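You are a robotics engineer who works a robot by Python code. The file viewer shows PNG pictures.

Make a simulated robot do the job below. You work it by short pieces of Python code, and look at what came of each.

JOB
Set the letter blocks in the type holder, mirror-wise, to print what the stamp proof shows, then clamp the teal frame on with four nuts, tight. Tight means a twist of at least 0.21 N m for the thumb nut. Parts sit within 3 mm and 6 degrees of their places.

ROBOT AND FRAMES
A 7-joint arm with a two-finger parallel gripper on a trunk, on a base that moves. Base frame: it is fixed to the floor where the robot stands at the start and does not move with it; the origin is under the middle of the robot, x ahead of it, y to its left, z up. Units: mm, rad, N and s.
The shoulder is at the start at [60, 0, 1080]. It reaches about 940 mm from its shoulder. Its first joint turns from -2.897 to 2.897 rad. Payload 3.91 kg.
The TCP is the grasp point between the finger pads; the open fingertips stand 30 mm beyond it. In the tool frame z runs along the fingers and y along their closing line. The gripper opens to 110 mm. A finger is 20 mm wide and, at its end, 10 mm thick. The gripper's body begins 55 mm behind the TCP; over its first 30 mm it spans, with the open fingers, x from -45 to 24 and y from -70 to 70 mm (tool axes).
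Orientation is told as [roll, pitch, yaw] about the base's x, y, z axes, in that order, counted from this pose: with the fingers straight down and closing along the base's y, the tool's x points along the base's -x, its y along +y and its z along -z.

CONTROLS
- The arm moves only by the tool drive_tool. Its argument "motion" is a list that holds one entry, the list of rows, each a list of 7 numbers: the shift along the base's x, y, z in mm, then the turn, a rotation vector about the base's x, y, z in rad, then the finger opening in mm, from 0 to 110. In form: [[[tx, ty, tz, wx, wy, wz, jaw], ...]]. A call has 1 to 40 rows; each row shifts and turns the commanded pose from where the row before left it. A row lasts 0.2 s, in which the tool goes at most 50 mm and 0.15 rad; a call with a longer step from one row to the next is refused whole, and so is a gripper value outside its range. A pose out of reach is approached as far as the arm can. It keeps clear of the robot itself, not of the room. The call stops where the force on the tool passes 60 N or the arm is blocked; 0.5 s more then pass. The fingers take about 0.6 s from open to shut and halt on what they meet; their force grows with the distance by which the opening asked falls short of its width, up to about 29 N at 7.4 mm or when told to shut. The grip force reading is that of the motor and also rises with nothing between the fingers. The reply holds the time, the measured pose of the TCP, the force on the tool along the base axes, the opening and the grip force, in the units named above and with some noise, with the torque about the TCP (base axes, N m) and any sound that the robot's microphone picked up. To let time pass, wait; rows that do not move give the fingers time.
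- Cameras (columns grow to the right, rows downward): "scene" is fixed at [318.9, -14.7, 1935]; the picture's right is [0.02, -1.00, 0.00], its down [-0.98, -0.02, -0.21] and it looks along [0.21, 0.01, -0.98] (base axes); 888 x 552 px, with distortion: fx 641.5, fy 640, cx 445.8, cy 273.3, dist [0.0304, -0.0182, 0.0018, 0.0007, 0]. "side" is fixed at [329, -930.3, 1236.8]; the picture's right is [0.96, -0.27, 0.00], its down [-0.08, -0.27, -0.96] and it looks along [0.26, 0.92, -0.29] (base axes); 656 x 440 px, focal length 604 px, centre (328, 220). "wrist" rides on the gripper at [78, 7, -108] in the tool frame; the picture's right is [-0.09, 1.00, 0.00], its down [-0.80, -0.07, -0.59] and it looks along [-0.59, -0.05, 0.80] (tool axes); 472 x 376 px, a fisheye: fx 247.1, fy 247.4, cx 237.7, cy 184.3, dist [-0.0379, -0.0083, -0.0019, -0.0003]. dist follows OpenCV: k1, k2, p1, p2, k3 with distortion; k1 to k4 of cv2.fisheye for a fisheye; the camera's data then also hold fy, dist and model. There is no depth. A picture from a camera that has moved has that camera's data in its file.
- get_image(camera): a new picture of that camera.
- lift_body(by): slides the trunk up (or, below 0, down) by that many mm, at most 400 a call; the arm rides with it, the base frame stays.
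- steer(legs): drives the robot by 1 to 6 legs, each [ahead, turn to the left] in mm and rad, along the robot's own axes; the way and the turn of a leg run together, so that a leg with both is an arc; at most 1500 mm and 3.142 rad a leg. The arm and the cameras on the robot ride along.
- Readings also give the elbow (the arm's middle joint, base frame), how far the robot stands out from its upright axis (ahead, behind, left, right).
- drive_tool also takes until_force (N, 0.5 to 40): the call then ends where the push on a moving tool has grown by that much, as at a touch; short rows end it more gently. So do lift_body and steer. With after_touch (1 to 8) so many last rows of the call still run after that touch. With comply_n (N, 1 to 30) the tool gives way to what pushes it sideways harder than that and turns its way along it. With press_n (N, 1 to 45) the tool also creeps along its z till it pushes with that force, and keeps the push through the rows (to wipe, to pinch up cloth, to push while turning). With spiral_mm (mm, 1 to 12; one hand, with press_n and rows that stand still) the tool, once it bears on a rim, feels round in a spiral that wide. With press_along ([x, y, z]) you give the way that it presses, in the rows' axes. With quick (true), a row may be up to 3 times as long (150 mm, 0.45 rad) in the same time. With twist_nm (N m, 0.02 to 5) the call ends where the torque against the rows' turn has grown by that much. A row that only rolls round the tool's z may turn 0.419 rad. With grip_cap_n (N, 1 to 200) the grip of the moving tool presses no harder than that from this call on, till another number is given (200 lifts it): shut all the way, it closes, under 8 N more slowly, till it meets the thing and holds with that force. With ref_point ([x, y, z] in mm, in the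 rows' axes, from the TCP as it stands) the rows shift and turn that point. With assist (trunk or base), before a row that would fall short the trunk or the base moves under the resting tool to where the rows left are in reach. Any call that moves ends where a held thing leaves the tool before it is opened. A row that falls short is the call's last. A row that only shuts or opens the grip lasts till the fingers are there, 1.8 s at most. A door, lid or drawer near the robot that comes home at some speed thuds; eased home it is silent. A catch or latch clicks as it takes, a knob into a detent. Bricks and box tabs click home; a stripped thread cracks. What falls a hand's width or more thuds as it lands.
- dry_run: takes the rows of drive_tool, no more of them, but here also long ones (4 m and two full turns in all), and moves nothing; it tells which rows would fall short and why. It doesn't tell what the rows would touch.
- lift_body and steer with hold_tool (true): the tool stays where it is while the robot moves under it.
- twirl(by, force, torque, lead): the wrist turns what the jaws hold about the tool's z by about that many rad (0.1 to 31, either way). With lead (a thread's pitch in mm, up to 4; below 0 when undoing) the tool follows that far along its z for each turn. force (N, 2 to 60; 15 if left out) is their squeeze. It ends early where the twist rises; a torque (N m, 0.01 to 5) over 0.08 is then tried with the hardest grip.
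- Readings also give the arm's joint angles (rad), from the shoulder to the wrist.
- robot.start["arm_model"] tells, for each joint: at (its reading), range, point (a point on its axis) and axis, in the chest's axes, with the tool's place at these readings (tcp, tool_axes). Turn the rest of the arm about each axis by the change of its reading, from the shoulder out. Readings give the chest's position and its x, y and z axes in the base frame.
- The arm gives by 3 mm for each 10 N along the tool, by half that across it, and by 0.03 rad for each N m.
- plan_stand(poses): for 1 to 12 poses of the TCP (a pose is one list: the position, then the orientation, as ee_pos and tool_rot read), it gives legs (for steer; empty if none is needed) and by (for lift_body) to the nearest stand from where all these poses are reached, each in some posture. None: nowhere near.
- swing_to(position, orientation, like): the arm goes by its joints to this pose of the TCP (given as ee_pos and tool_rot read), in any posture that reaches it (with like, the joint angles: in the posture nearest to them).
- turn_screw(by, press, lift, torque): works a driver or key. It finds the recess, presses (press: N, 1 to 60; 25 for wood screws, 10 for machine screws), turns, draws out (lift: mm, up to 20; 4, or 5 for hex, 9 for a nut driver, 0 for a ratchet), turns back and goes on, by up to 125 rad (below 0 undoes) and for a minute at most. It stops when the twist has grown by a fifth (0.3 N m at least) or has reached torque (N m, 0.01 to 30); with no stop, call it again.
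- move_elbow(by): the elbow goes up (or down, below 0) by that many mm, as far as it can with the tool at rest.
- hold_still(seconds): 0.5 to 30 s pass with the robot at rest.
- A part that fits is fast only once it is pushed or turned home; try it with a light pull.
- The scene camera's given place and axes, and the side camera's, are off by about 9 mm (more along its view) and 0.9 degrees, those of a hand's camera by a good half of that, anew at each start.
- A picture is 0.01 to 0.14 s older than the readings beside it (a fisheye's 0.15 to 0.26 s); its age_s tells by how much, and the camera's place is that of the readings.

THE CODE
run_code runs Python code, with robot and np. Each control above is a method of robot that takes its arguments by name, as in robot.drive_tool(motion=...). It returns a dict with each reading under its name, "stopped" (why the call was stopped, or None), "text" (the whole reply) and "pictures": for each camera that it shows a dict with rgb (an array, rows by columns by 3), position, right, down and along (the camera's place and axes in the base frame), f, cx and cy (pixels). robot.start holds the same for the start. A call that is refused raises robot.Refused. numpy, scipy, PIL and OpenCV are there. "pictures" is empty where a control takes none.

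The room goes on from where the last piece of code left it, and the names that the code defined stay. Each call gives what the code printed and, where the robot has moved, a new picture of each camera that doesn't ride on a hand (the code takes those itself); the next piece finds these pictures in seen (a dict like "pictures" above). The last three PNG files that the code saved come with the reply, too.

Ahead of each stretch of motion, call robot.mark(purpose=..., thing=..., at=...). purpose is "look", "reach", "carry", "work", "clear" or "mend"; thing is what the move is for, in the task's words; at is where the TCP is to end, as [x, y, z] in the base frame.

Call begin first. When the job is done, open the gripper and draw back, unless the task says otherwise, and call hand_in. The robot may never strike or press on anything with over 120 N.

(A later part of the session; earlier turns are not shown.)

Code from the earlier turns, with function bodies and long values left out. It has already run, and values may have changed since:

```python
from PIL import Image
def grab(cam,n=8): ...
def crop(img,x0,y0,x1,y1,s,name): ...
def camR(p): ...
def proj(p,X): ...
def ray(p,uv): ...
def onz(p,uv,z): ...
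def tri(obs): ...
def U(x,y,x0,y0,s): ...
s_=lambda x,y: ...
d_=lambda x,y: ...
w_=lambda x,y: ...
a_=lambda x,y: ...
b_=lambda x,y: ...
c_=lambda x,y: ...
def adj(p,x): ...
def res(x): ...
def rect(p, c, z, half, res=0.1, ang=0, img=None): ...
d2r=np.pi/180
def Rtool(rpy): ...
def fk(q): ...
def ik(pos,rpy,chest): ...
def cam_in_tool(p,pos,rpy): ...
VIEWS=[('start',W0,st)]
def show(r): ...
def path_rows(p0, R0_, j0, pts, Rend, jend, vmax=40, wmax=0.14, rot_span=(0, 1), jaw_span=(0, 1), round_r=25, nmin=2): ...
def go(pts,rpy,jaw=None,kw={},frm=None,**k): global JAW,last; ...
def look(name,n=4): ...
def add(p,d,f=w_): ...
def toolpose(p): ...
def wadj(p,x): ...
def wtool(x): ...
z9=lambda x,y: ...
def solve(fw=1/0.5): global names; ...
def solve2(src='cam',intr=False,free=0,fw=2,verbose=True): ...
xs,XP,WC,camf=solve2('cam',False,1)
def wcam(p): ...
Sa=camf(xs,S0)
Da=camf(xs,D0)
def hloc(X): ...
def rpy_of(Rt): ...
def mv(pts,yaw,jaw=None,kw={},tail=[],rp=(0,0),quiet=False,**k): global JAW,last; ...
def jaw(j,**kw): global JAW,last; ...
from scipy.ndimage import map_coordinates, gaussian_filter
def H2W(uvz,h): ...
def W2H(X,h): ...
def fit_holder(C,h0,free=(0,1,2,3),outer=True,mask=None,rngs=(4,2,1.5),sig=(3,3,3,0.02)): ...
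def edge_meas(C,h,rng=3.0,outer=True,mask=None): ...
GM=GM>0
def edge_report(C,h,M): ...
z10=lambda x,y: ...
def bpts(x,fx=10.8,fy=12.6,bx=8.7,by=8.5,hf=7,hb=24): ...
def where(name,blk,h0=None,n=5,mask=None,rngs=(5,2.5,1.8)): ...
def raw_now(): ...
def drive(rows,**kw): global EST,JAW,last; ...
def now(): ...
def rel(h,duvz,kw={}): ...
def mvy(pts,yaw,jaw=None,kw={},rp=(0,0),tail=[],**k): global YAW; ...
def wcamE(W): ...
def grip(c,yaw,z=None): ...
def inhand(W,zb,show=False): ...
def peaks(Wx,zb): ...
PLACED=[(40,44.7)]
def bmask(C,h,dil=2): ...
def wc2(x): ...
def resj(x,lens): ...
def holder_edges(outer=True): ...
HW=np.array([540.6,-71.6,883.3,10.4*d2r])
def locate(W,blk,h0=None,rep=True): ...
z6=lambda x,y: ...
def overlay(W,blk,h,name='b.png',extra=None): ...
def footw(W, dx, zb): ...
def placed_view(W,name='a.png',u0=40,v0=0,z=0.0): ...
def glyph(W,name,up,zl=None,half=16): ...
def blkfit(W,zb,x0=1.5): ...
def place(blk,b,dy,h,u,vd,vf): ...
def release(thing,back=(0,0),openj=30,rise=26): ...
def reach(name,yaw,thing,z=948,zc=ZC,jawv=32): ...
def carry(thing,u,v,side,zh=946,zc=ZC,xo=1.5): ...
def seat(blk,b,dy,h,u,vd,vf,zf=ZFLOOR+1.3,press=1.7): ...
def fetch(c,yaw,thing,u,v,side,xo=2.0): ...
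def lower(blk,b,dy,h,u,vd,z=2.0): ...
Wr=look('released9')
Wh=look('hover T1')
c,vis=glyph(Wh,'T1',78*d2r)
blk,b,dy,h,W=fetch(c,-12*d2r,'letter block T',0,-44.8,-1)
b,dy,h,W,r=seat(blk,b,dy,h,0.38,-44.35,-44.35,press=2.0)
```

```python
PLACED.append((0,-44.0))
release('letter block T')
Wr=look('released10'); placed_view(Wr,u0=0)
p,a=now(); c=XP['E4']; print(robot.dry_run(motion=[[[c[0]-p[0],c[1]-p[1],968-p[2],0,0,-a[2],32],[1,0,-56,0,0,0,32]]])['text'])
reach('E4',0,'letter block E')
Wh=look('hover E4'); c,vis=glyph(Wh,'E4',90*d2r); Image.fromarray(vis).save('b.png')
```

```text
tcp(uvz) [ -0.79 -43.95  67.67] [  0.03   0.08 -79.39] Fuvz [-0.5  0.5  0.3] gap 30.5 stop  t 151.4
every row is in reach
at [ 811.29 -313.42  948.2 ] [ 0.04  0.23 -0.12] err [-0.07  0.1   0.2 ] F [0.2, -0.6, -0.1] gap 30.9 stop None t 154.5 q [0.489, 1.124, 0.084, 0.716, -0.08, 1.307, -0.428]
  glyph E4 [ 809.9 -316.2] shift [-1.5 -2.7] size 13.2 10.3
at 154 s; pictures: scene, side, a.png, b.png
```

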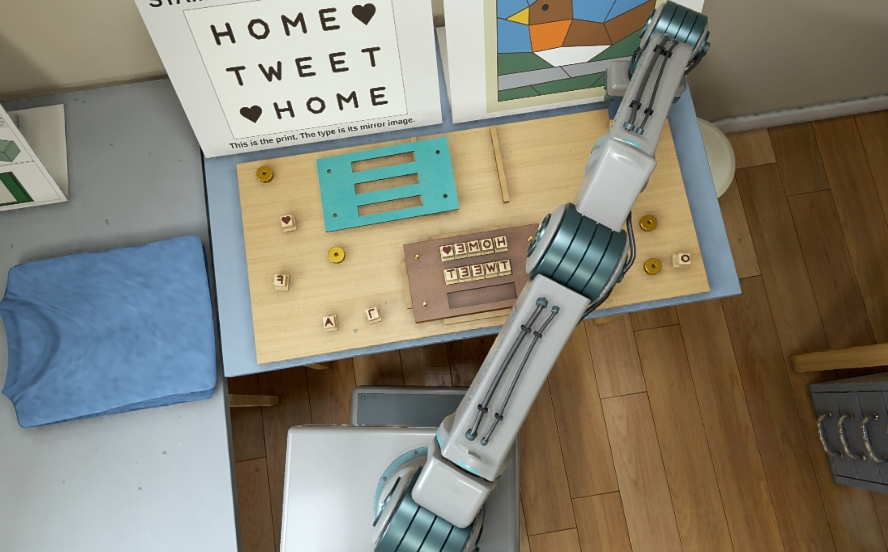

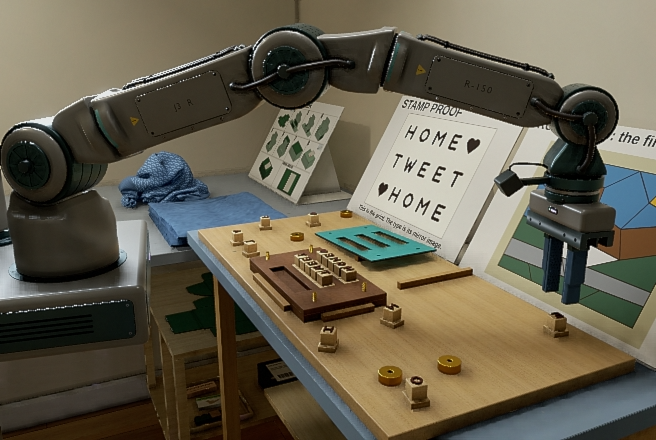

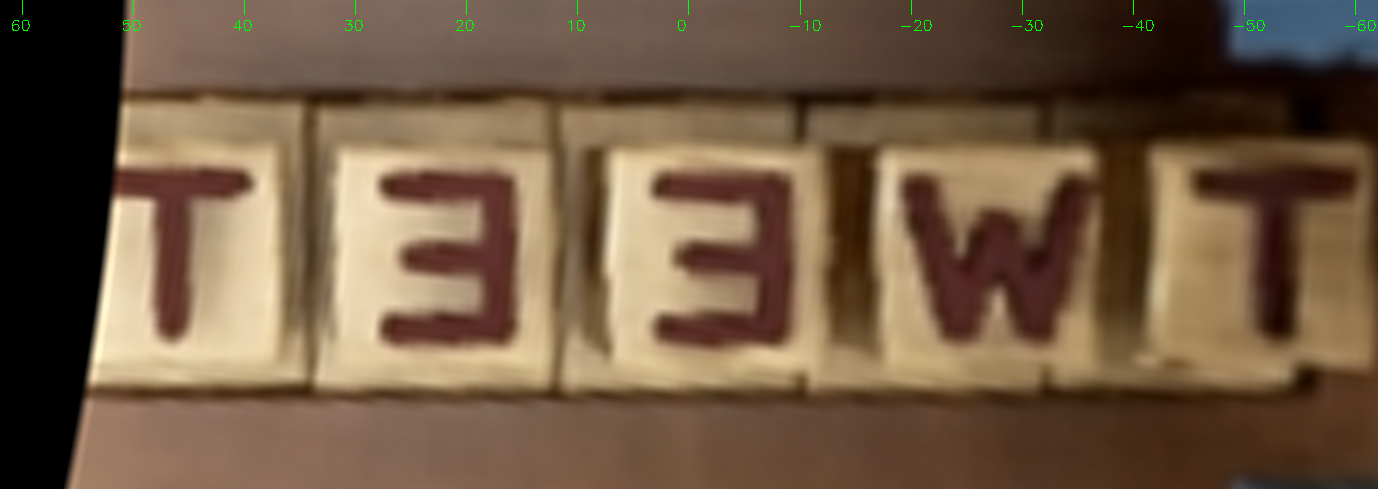

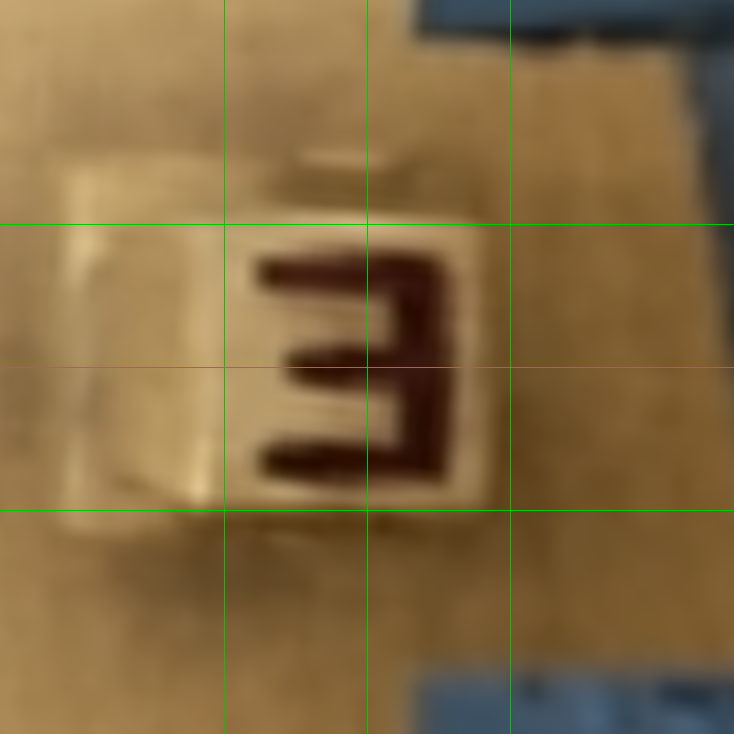

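```python
blk,b,dy,h,W=fetch(c,0,'letter block E',-40,43.3,-1)
if abs(b[0]+40)<3.5 and abs(b[1]-43.5)<3.5 and -0.5<blk[0]<5:
    b,dy,h,W=place(blk,b,dy,h,-39.7,43.6,45.1)
```

```text
at [ 812.77 -316.13  912.15] [-0.05  0.14 -0.21] err [-0.09  0.09  0.15] F [-0.8, 0.8, -0.3] gap 17.2 stop None t 156.1 q [0.49, 1.173, 0.082, 0.721, -0.082, 1.251, -0.428]
  in hand x 2.75 foot width 25.38 y -0.47 z 47.1
at [493.78 -38.57 954.05] [ -0.22   0.1  -79.31] err [-0.02 -0.38  0.05] F [-0.5, -0.2, 0.6] gap 17.0 stop None t 159.6 q [-0.042, 0.201, -0.176, 2.424, 0.072, 0.525, 1.19]
  in hand x 3.1 foot width 25.95 y -0.88 z 47.1
  holder [540.14 -72.51 884.05] 10.48 139 0.12 block uvz [-40.44  44.27  22.63] yaw 0.26
{8: (3, 0.51), 9: (3, 0.23), 10: (12, -0.03), 12: (83, -0.01), 13: (38, 0.02)}
  tcp(uvz) [-39.59  40.04  49.91] [ -0.24   0.05 -79.82] Fuvz [ 0.4 -0.  -0.3] gap 17.0 stop  t 160.8
  holder [540.31 -73.6  883.24] 10.51 148 0.14 block uvz [-39.92  44.17   1.75] yaw -0.27
  tcp(uvz) [-39.51  41.09  40.36] [ -0.05   0.11 -79.74] Fuvz [-2.8 -0.3  3. ] gap 17.0 stop  t 163.4
  holder [539.71 -73.69 884.67] 10.32 96 0.11 block uvz [-39.4   45.73  -6.54] yaw -0.1
at 163 s; pictures: scene, side, a.png, c.png, b.png
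```

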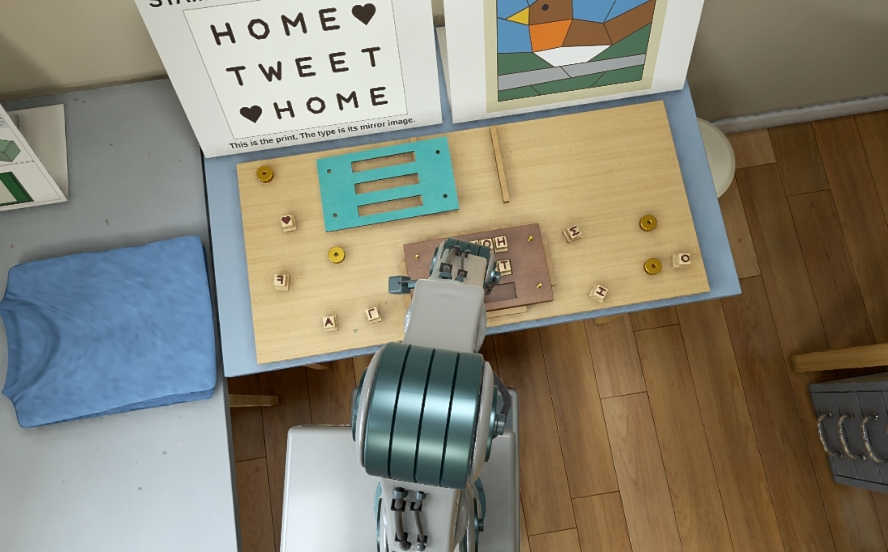

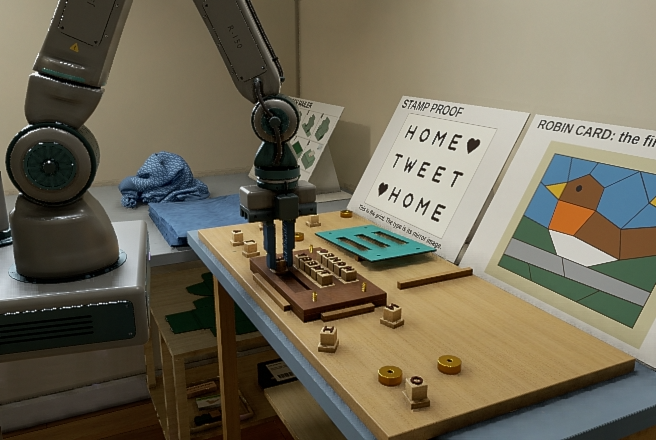

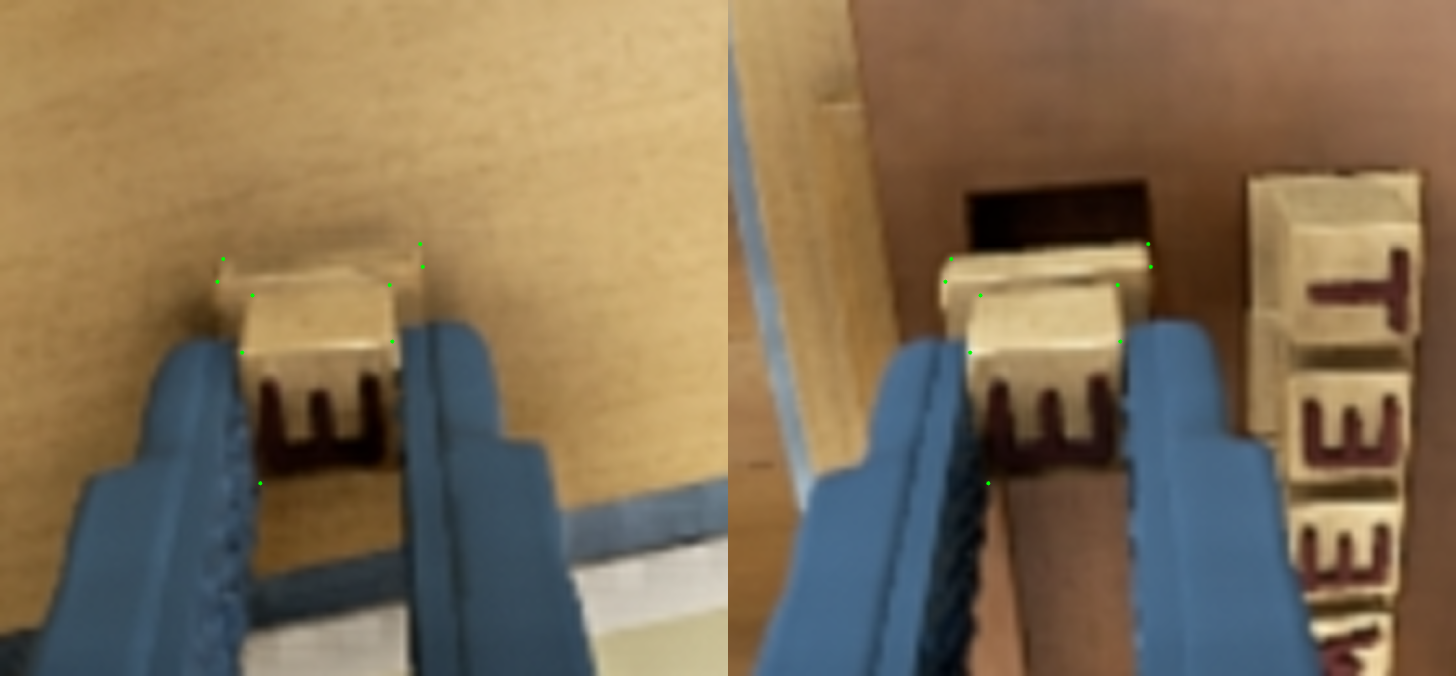

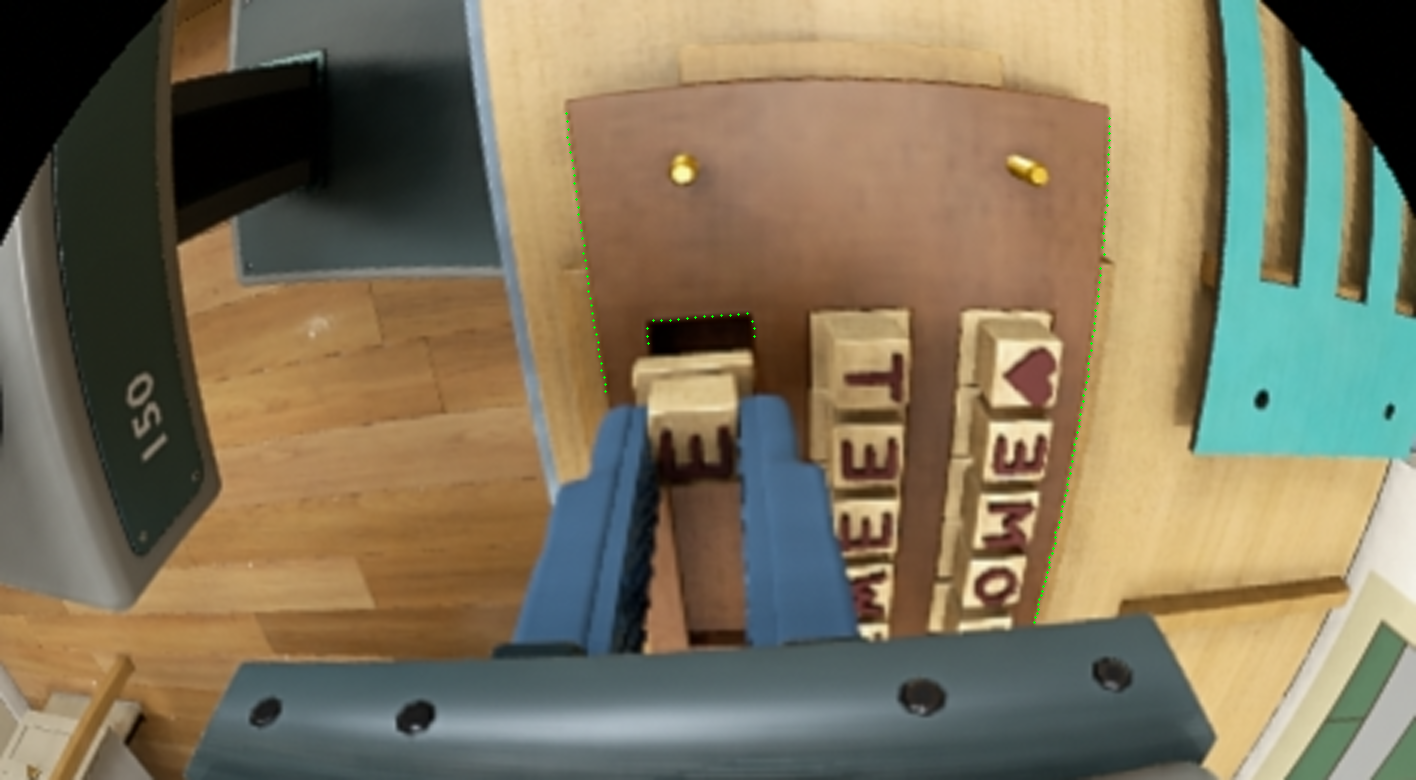

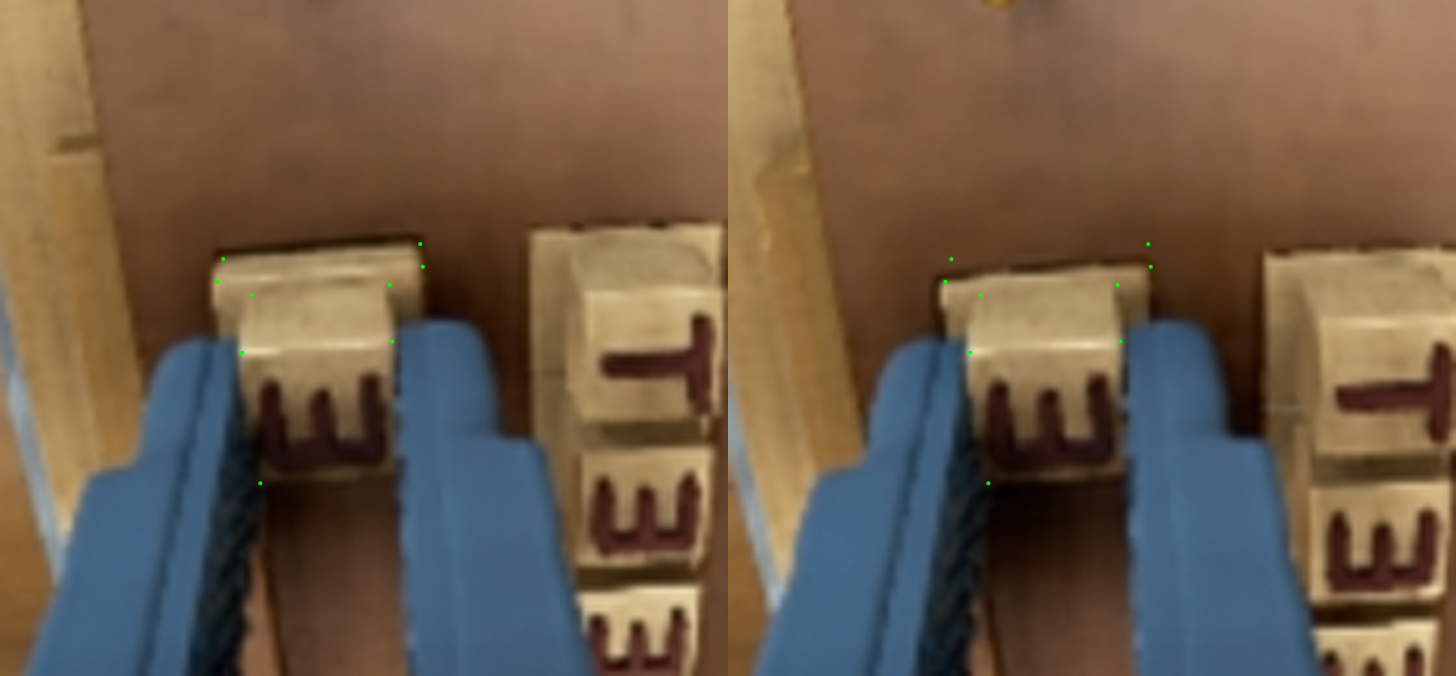

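```python
_em=edge_meas
FEND=55.9
def foot_ends(C,h,rng):
    g=C['f32'].sum(2); out=[]; t=np.arange(-rng-1,rng+1.01,0.1)
    if W2H(C['position'],h)[0][1]<45: return out
    for u,v in PLACED:
        if v<40: continue
        pts=np.stack([u+np.linspace(-10,10,11),np.full(11,FEND)],1); uv=proj(C,H2W(pts,h)); N=proj(C,H2W(pts+[0,0.1],h))-uv
        tg=proj(C,H2W(pts+[0.1,0],h))-uv; M_=np.stack([-tg[:,1],tg[:,0]],1); M_/=np.linalg.norm(M_,axis=1,keepdims=True); M_*=np.sign((M_*N).sum(1))[:,None]
        for P_,q,Nn in zip(pts,uv,M_):
            if not(6<q[0]<465 and 4<q[1]<215) or GM[int(q[1]),int(q[0])]: continue
            pr=map_coordinates(g,[q[1]+t*Nn[1],q[0]+t*Nn[0]],order=1); d=-(pr[10:]-pr[:-10]); tt=t[5:-5]; k=np.argmax(d)
            if k<3 or k>len(d)-4 or d[k]<0.1*pr[0]: continue
            w=np.clip(d-0.6*d[k],0,None)*(abs(tt-tt[k])<1.3); out.append((P_,q+Nn*(w@tt/w.sum()),Nn,2))
    return out
hp=[p for n,p,r in VIEWS if n in('hover place','rim')]
for Wx in hp[-8:]:
    C=wcam(Wx); hh,k,e,M=fit_holder(C,HW,rngs=(5,2.5,1.8),sig=(6,6,4,0.03),mask=bmask(C,HW)); F_=foot_ends(C,hh,2)
    if F_: print(len(F_),np.median([W2H(onz(C,m[1],hh[2]),hh)[0][1] for m in F_]).round(2))
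PLACED.append((-40,45.1))
release('letter block E',back=(-0.3,0))
Wr=look('released11'); placed_view(Wr,u0=-40)
reach('M2',25*d2r,'letter block M')
Wh=look('hover M2'); c,vis=glyph(Wh,'M2',115*d2r); Image.fromarray(vis).save('b.png')
```

```text
22 55.51
22 55.63
22 56.31
  tcp(uvz) [-39.61  40.96  66.53] [ -0.09   0.12 -79.74] Fuvz [-0.   0.4  0.2] gap 29.8 stop  t 165.1
at [ 614.67 -230.49  947.76] [ 0.2   0.24 25.22] err [ 1.1   0.33 -0.24] F [0.1, -0.1, -0.3] gap 31.1 stop None t 169.1 q [0.576, 0.548, 0.115, 1.854, -0.091, 0.749, -0.85]
  glyph M2 [ 611.5 -232.1] shift [-2.1 -1.2] size 13.5 14.0
at 169 s; pictures: scene, side, a.png, b.png
```

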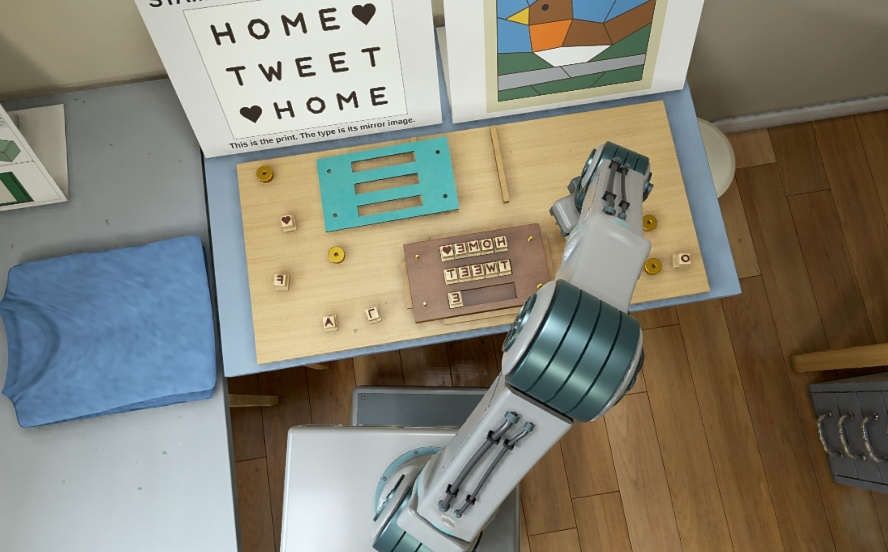

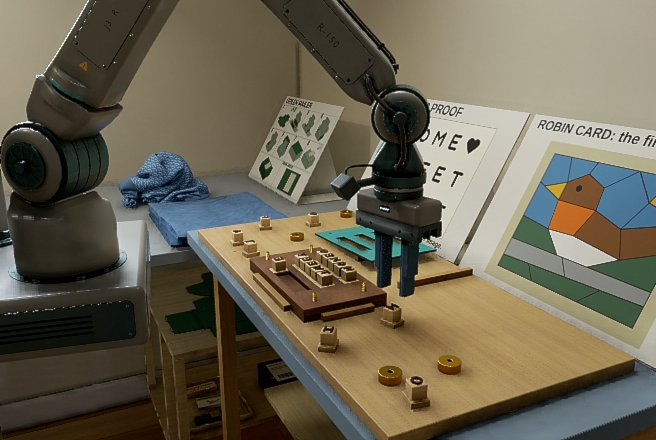

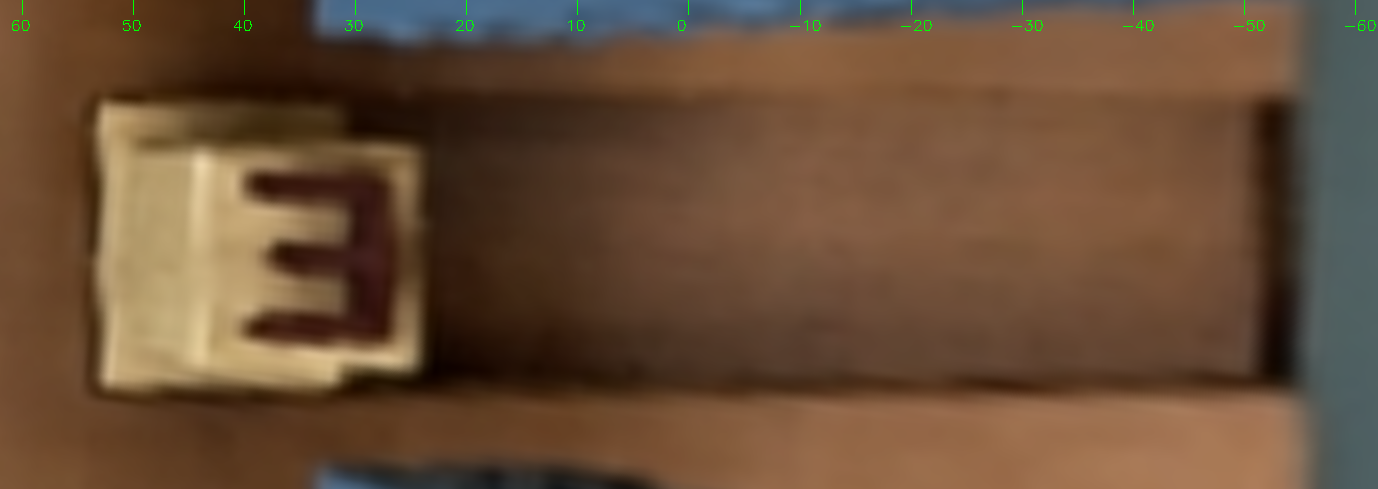

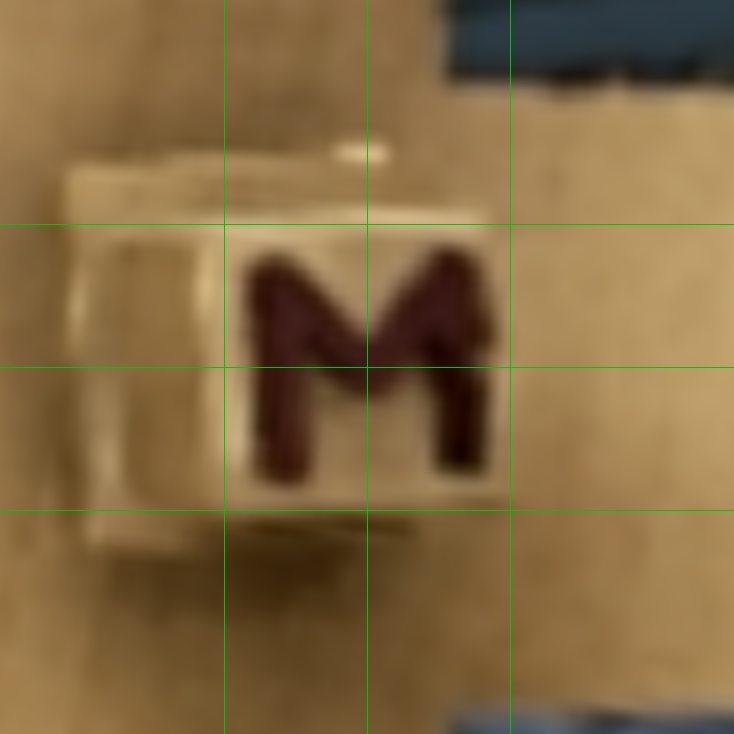

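```python
FEND=55.7
def edge_meas(C,h,rng=3.0,outer=True,mask=None):
    return _em(C,h,rng,outer,mask)+foot_ends(C,h,rng)
im,hh=placed_view(Wr,'b.png',u0=-40); print(hh)
XOFF=3.5
blk,b,dy,h,W=fetch(c,27*d2r,'letter block M',-40,21,-1)
```

```text
[539.06929118 -74.5333721  883.42214905   0.18355582]
at [ 614.46 -230.65  911.84] [ 0.17  0.05 27.  ] err [-0.16 -0.17 -0.16] F [0.6, 0.0, 1.2] gap 16.9 stop None t 170.8 q [0.578, 0.613, 0.113, 1.868, -0.105, 0.67, -0.869]
  in hand x 3.0 foot width 25.11 y -0.18 z 46.8
at [497.47 -61.24 953.91] [  0.08  -0.01 -79.9 ] err [-0.36 -1.11 -0.09] F [-0.2, -0.7, 0.1] gap 16.9 stop None t 175.1 q [-0.031, 0.216, -0.243, 2.405, 0.103, 0.529, 1.101]
  in hand x 2.2 foot width 25.98 y -0.72 z 46.8
  holder [539.66 -73.48 883.56] 10.44 177 0.16 block uvz [-40.12  20.53  23.32] yaw -0.43
{8: (1, 0.42), 9: (1, 0.13), 12: (90, 0.0), 13: (49, 0.01), 14: (3, 0.13), 2: (33, -0.07)}
at 175 s; pictures: scene, side, b.png, a.png, c.png
```

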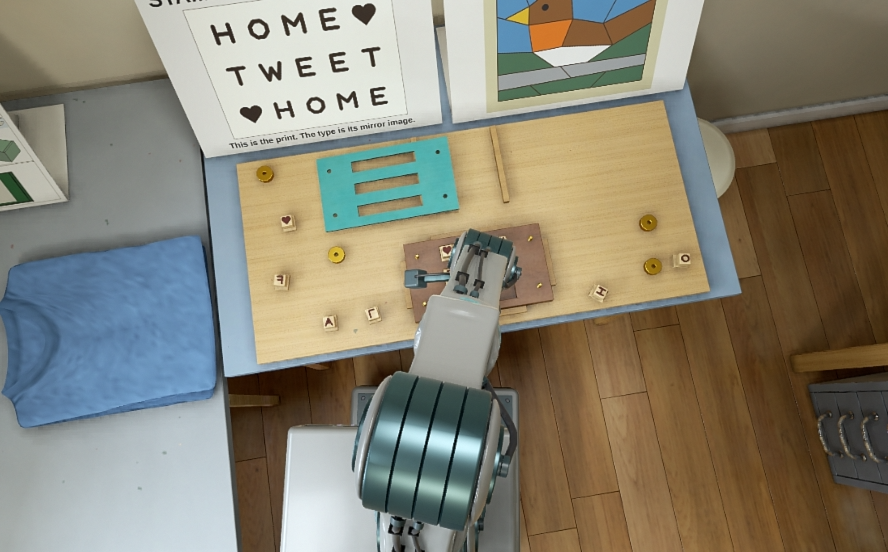

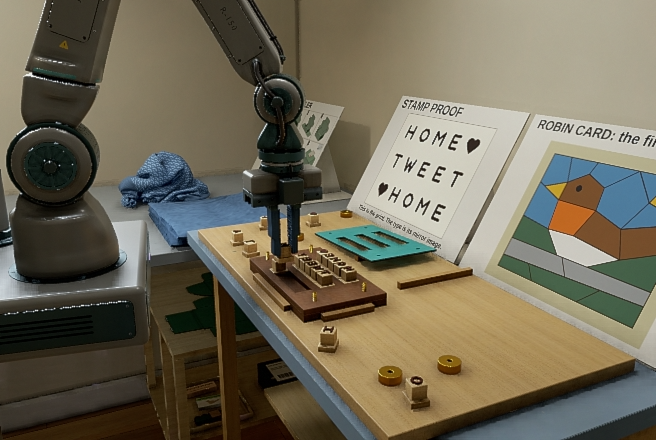

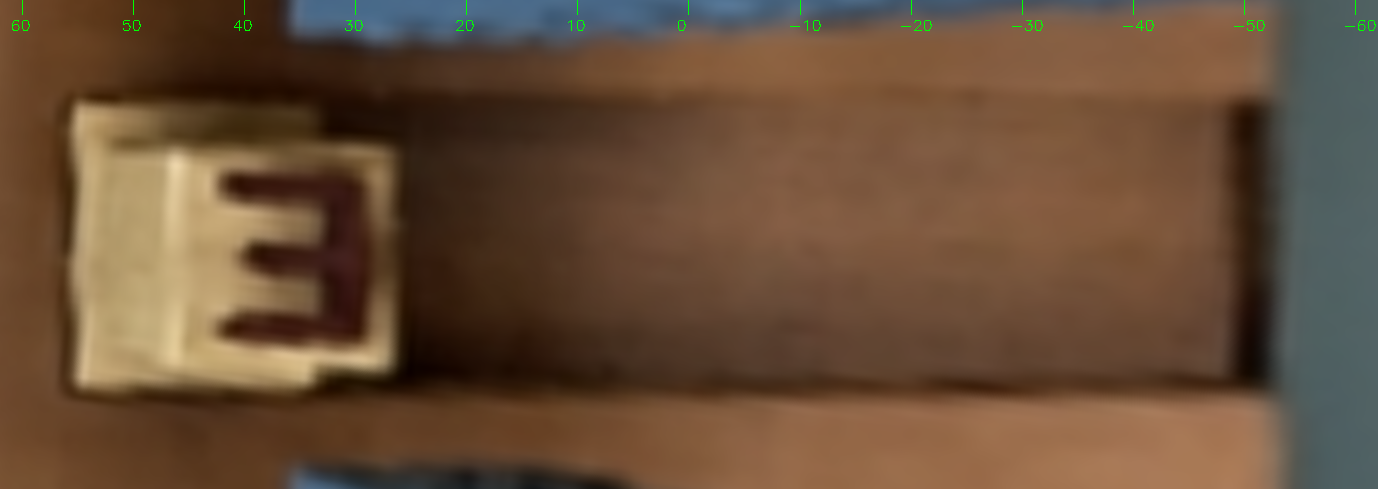

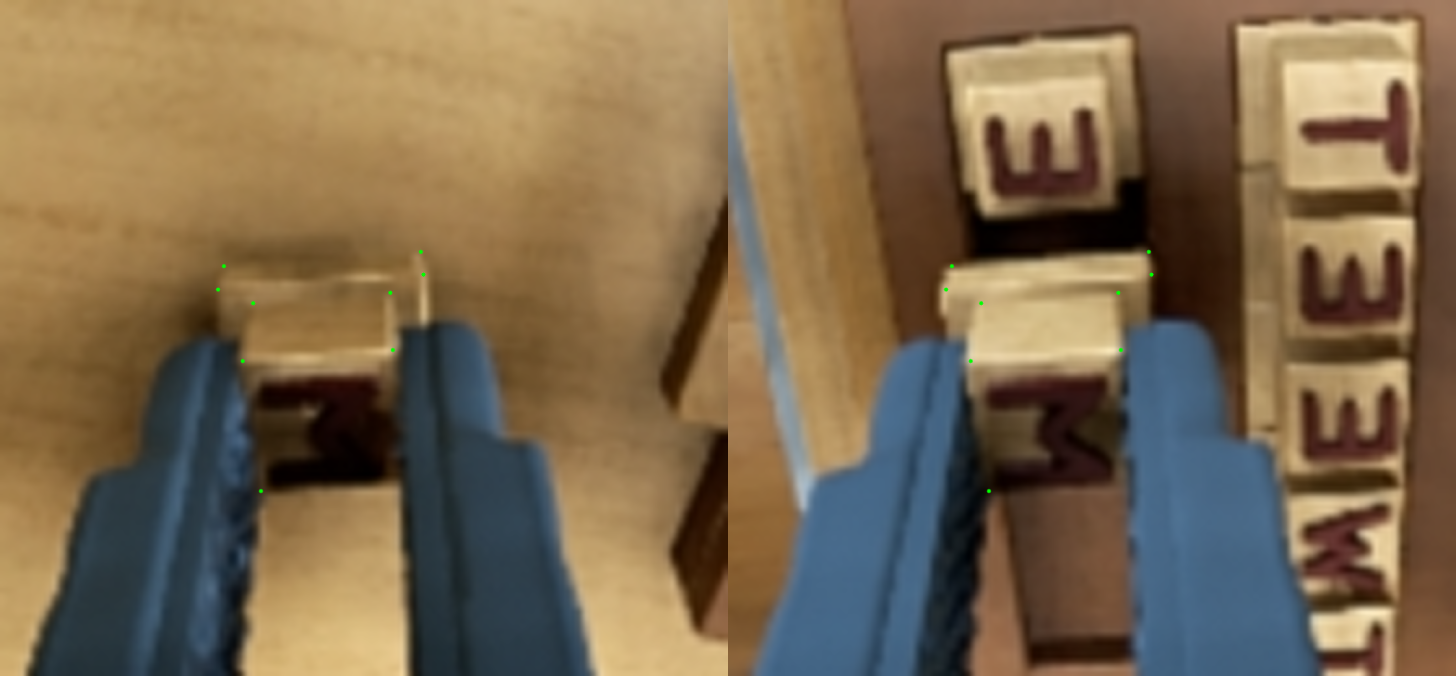

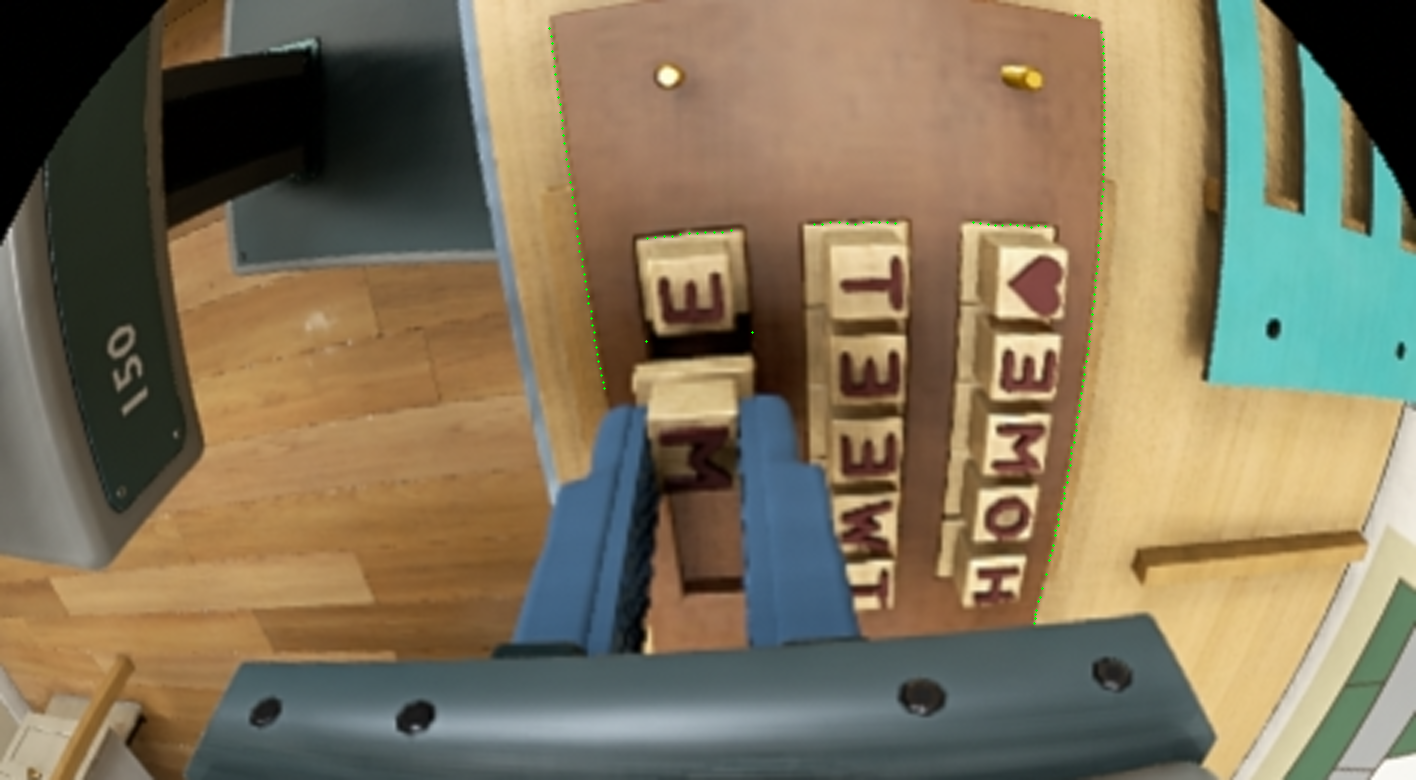

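```python
b,dy,h,W=place(blk,b,dy,h,-39.8,20.9,22.8)
```

```text
tcp(uvz) [-40.5   18.36  49.12] [  0.06  -0.02 -79.35] Fuvz [-0.3  0.5 -0.2] gap 16.9 stop  t 176.4
  holder [539.01 -73.22 882.33] 10.65 123 0.16 block uvz [-39.8   21.29   2.44] yaw 0.01
  tcp(uvz) [-40.5   19.84  38.88] [  0.03   0.02 -79.41] Fuvz [-0.2  0.2  0.3] gap 16.9 stop  t 179.0
  holder [540.36 -73.13 884.5 ] 10.36 166 0.16 block uvz [-39.58  22.51  -7.72] yaw 0.18
at 179 s; pictures: scene, side, b.png
```

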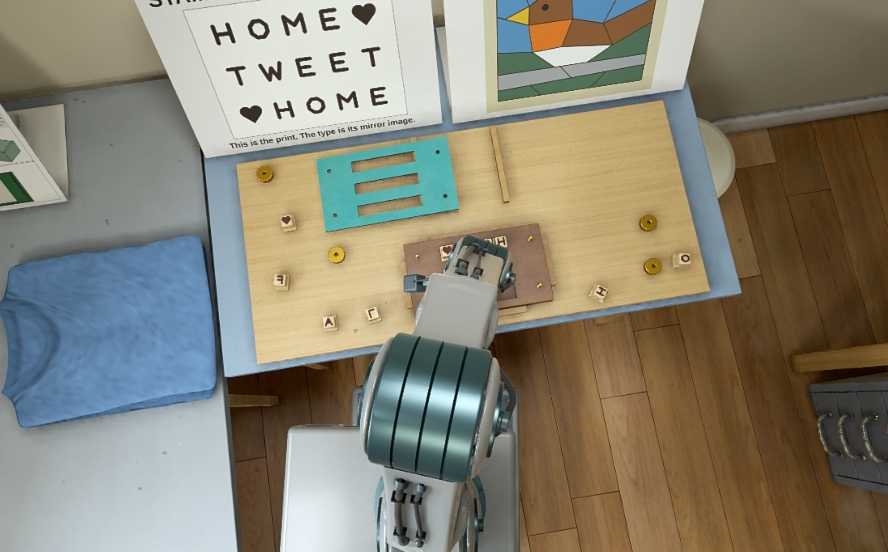

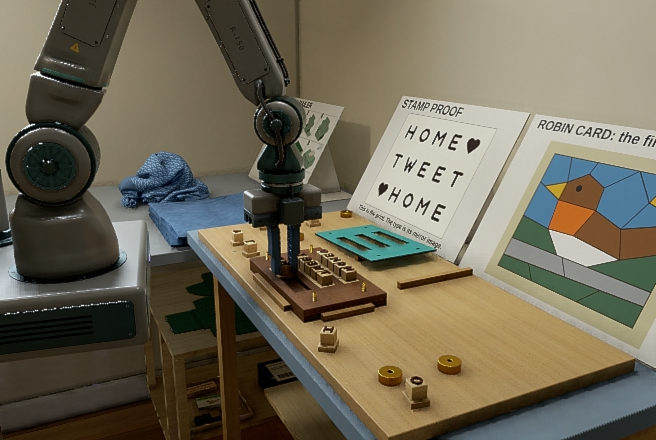

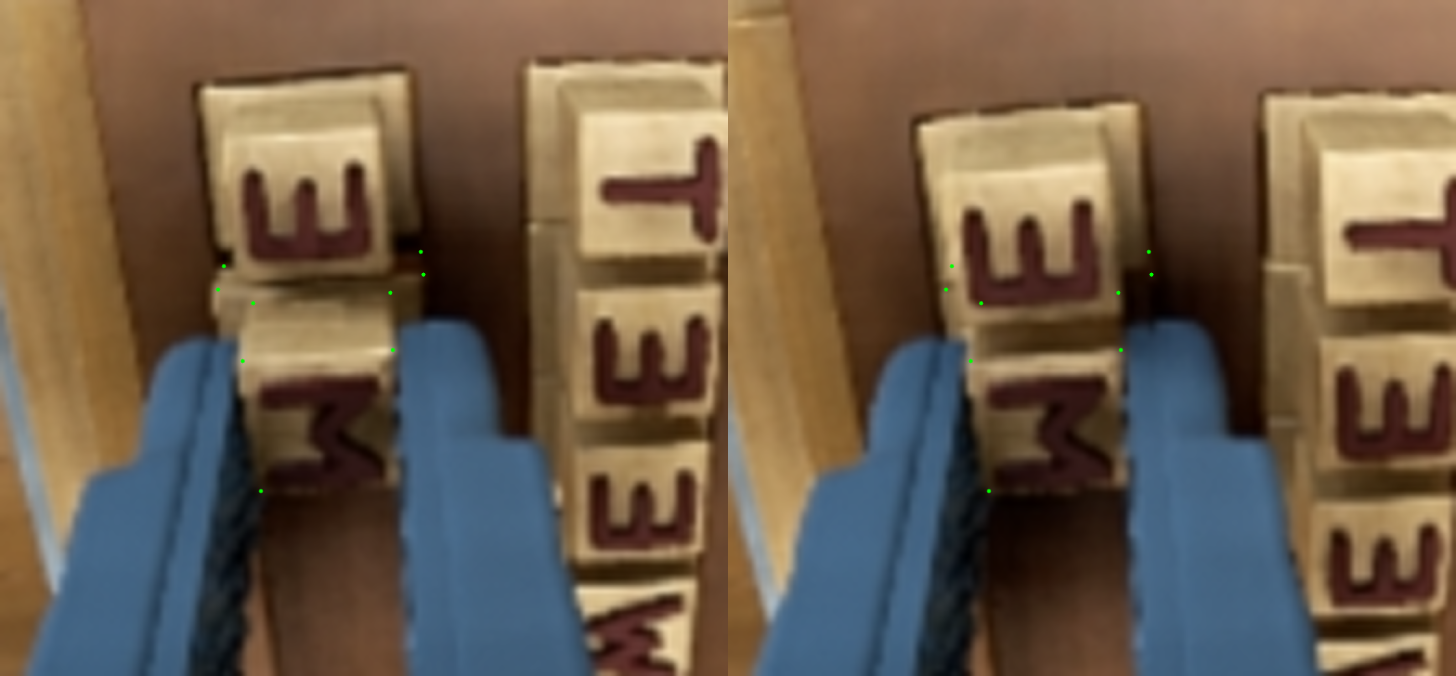

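```python
PLACED.append((-40,22.6))
release('letter block M')
Wr=look('released12'); placed_view(Wr,u0=-40)
reach('O2',0,'letter block O',jawv=30)
Wh=look('hover O2'); c,vis=glyph(Wh,'O2',90*d2r); Image.fromarray(vis).save('b.png'); crop(Wh['rgb'],0,0,472,260,3,'c.png')
```

```text
tcp(uvz) [-40.23  20.17  64.87] [  0.09  -0.01 -79.36] Fuvz [-0.6 -0.2 -0.6] gap 29.8 stop  t 180.5
at [ 571.18 -412.26  947.32] [-0.24 -0.05  0.07] err [ 0.02 -0.11 -0.68] F [0.2, 0.1, 0.2] gap 29.8 stop None t 183.7 q [0.805, 0.703, -0.005, 1.557, 0.002, 0.88, -0.81]
  glyph O2 [ 567.1 -413.5] shift [-4.1 -1.4] size 12.5 12.8
at 184 s; pictures: scene, side, a.png, b.png, c.png
```

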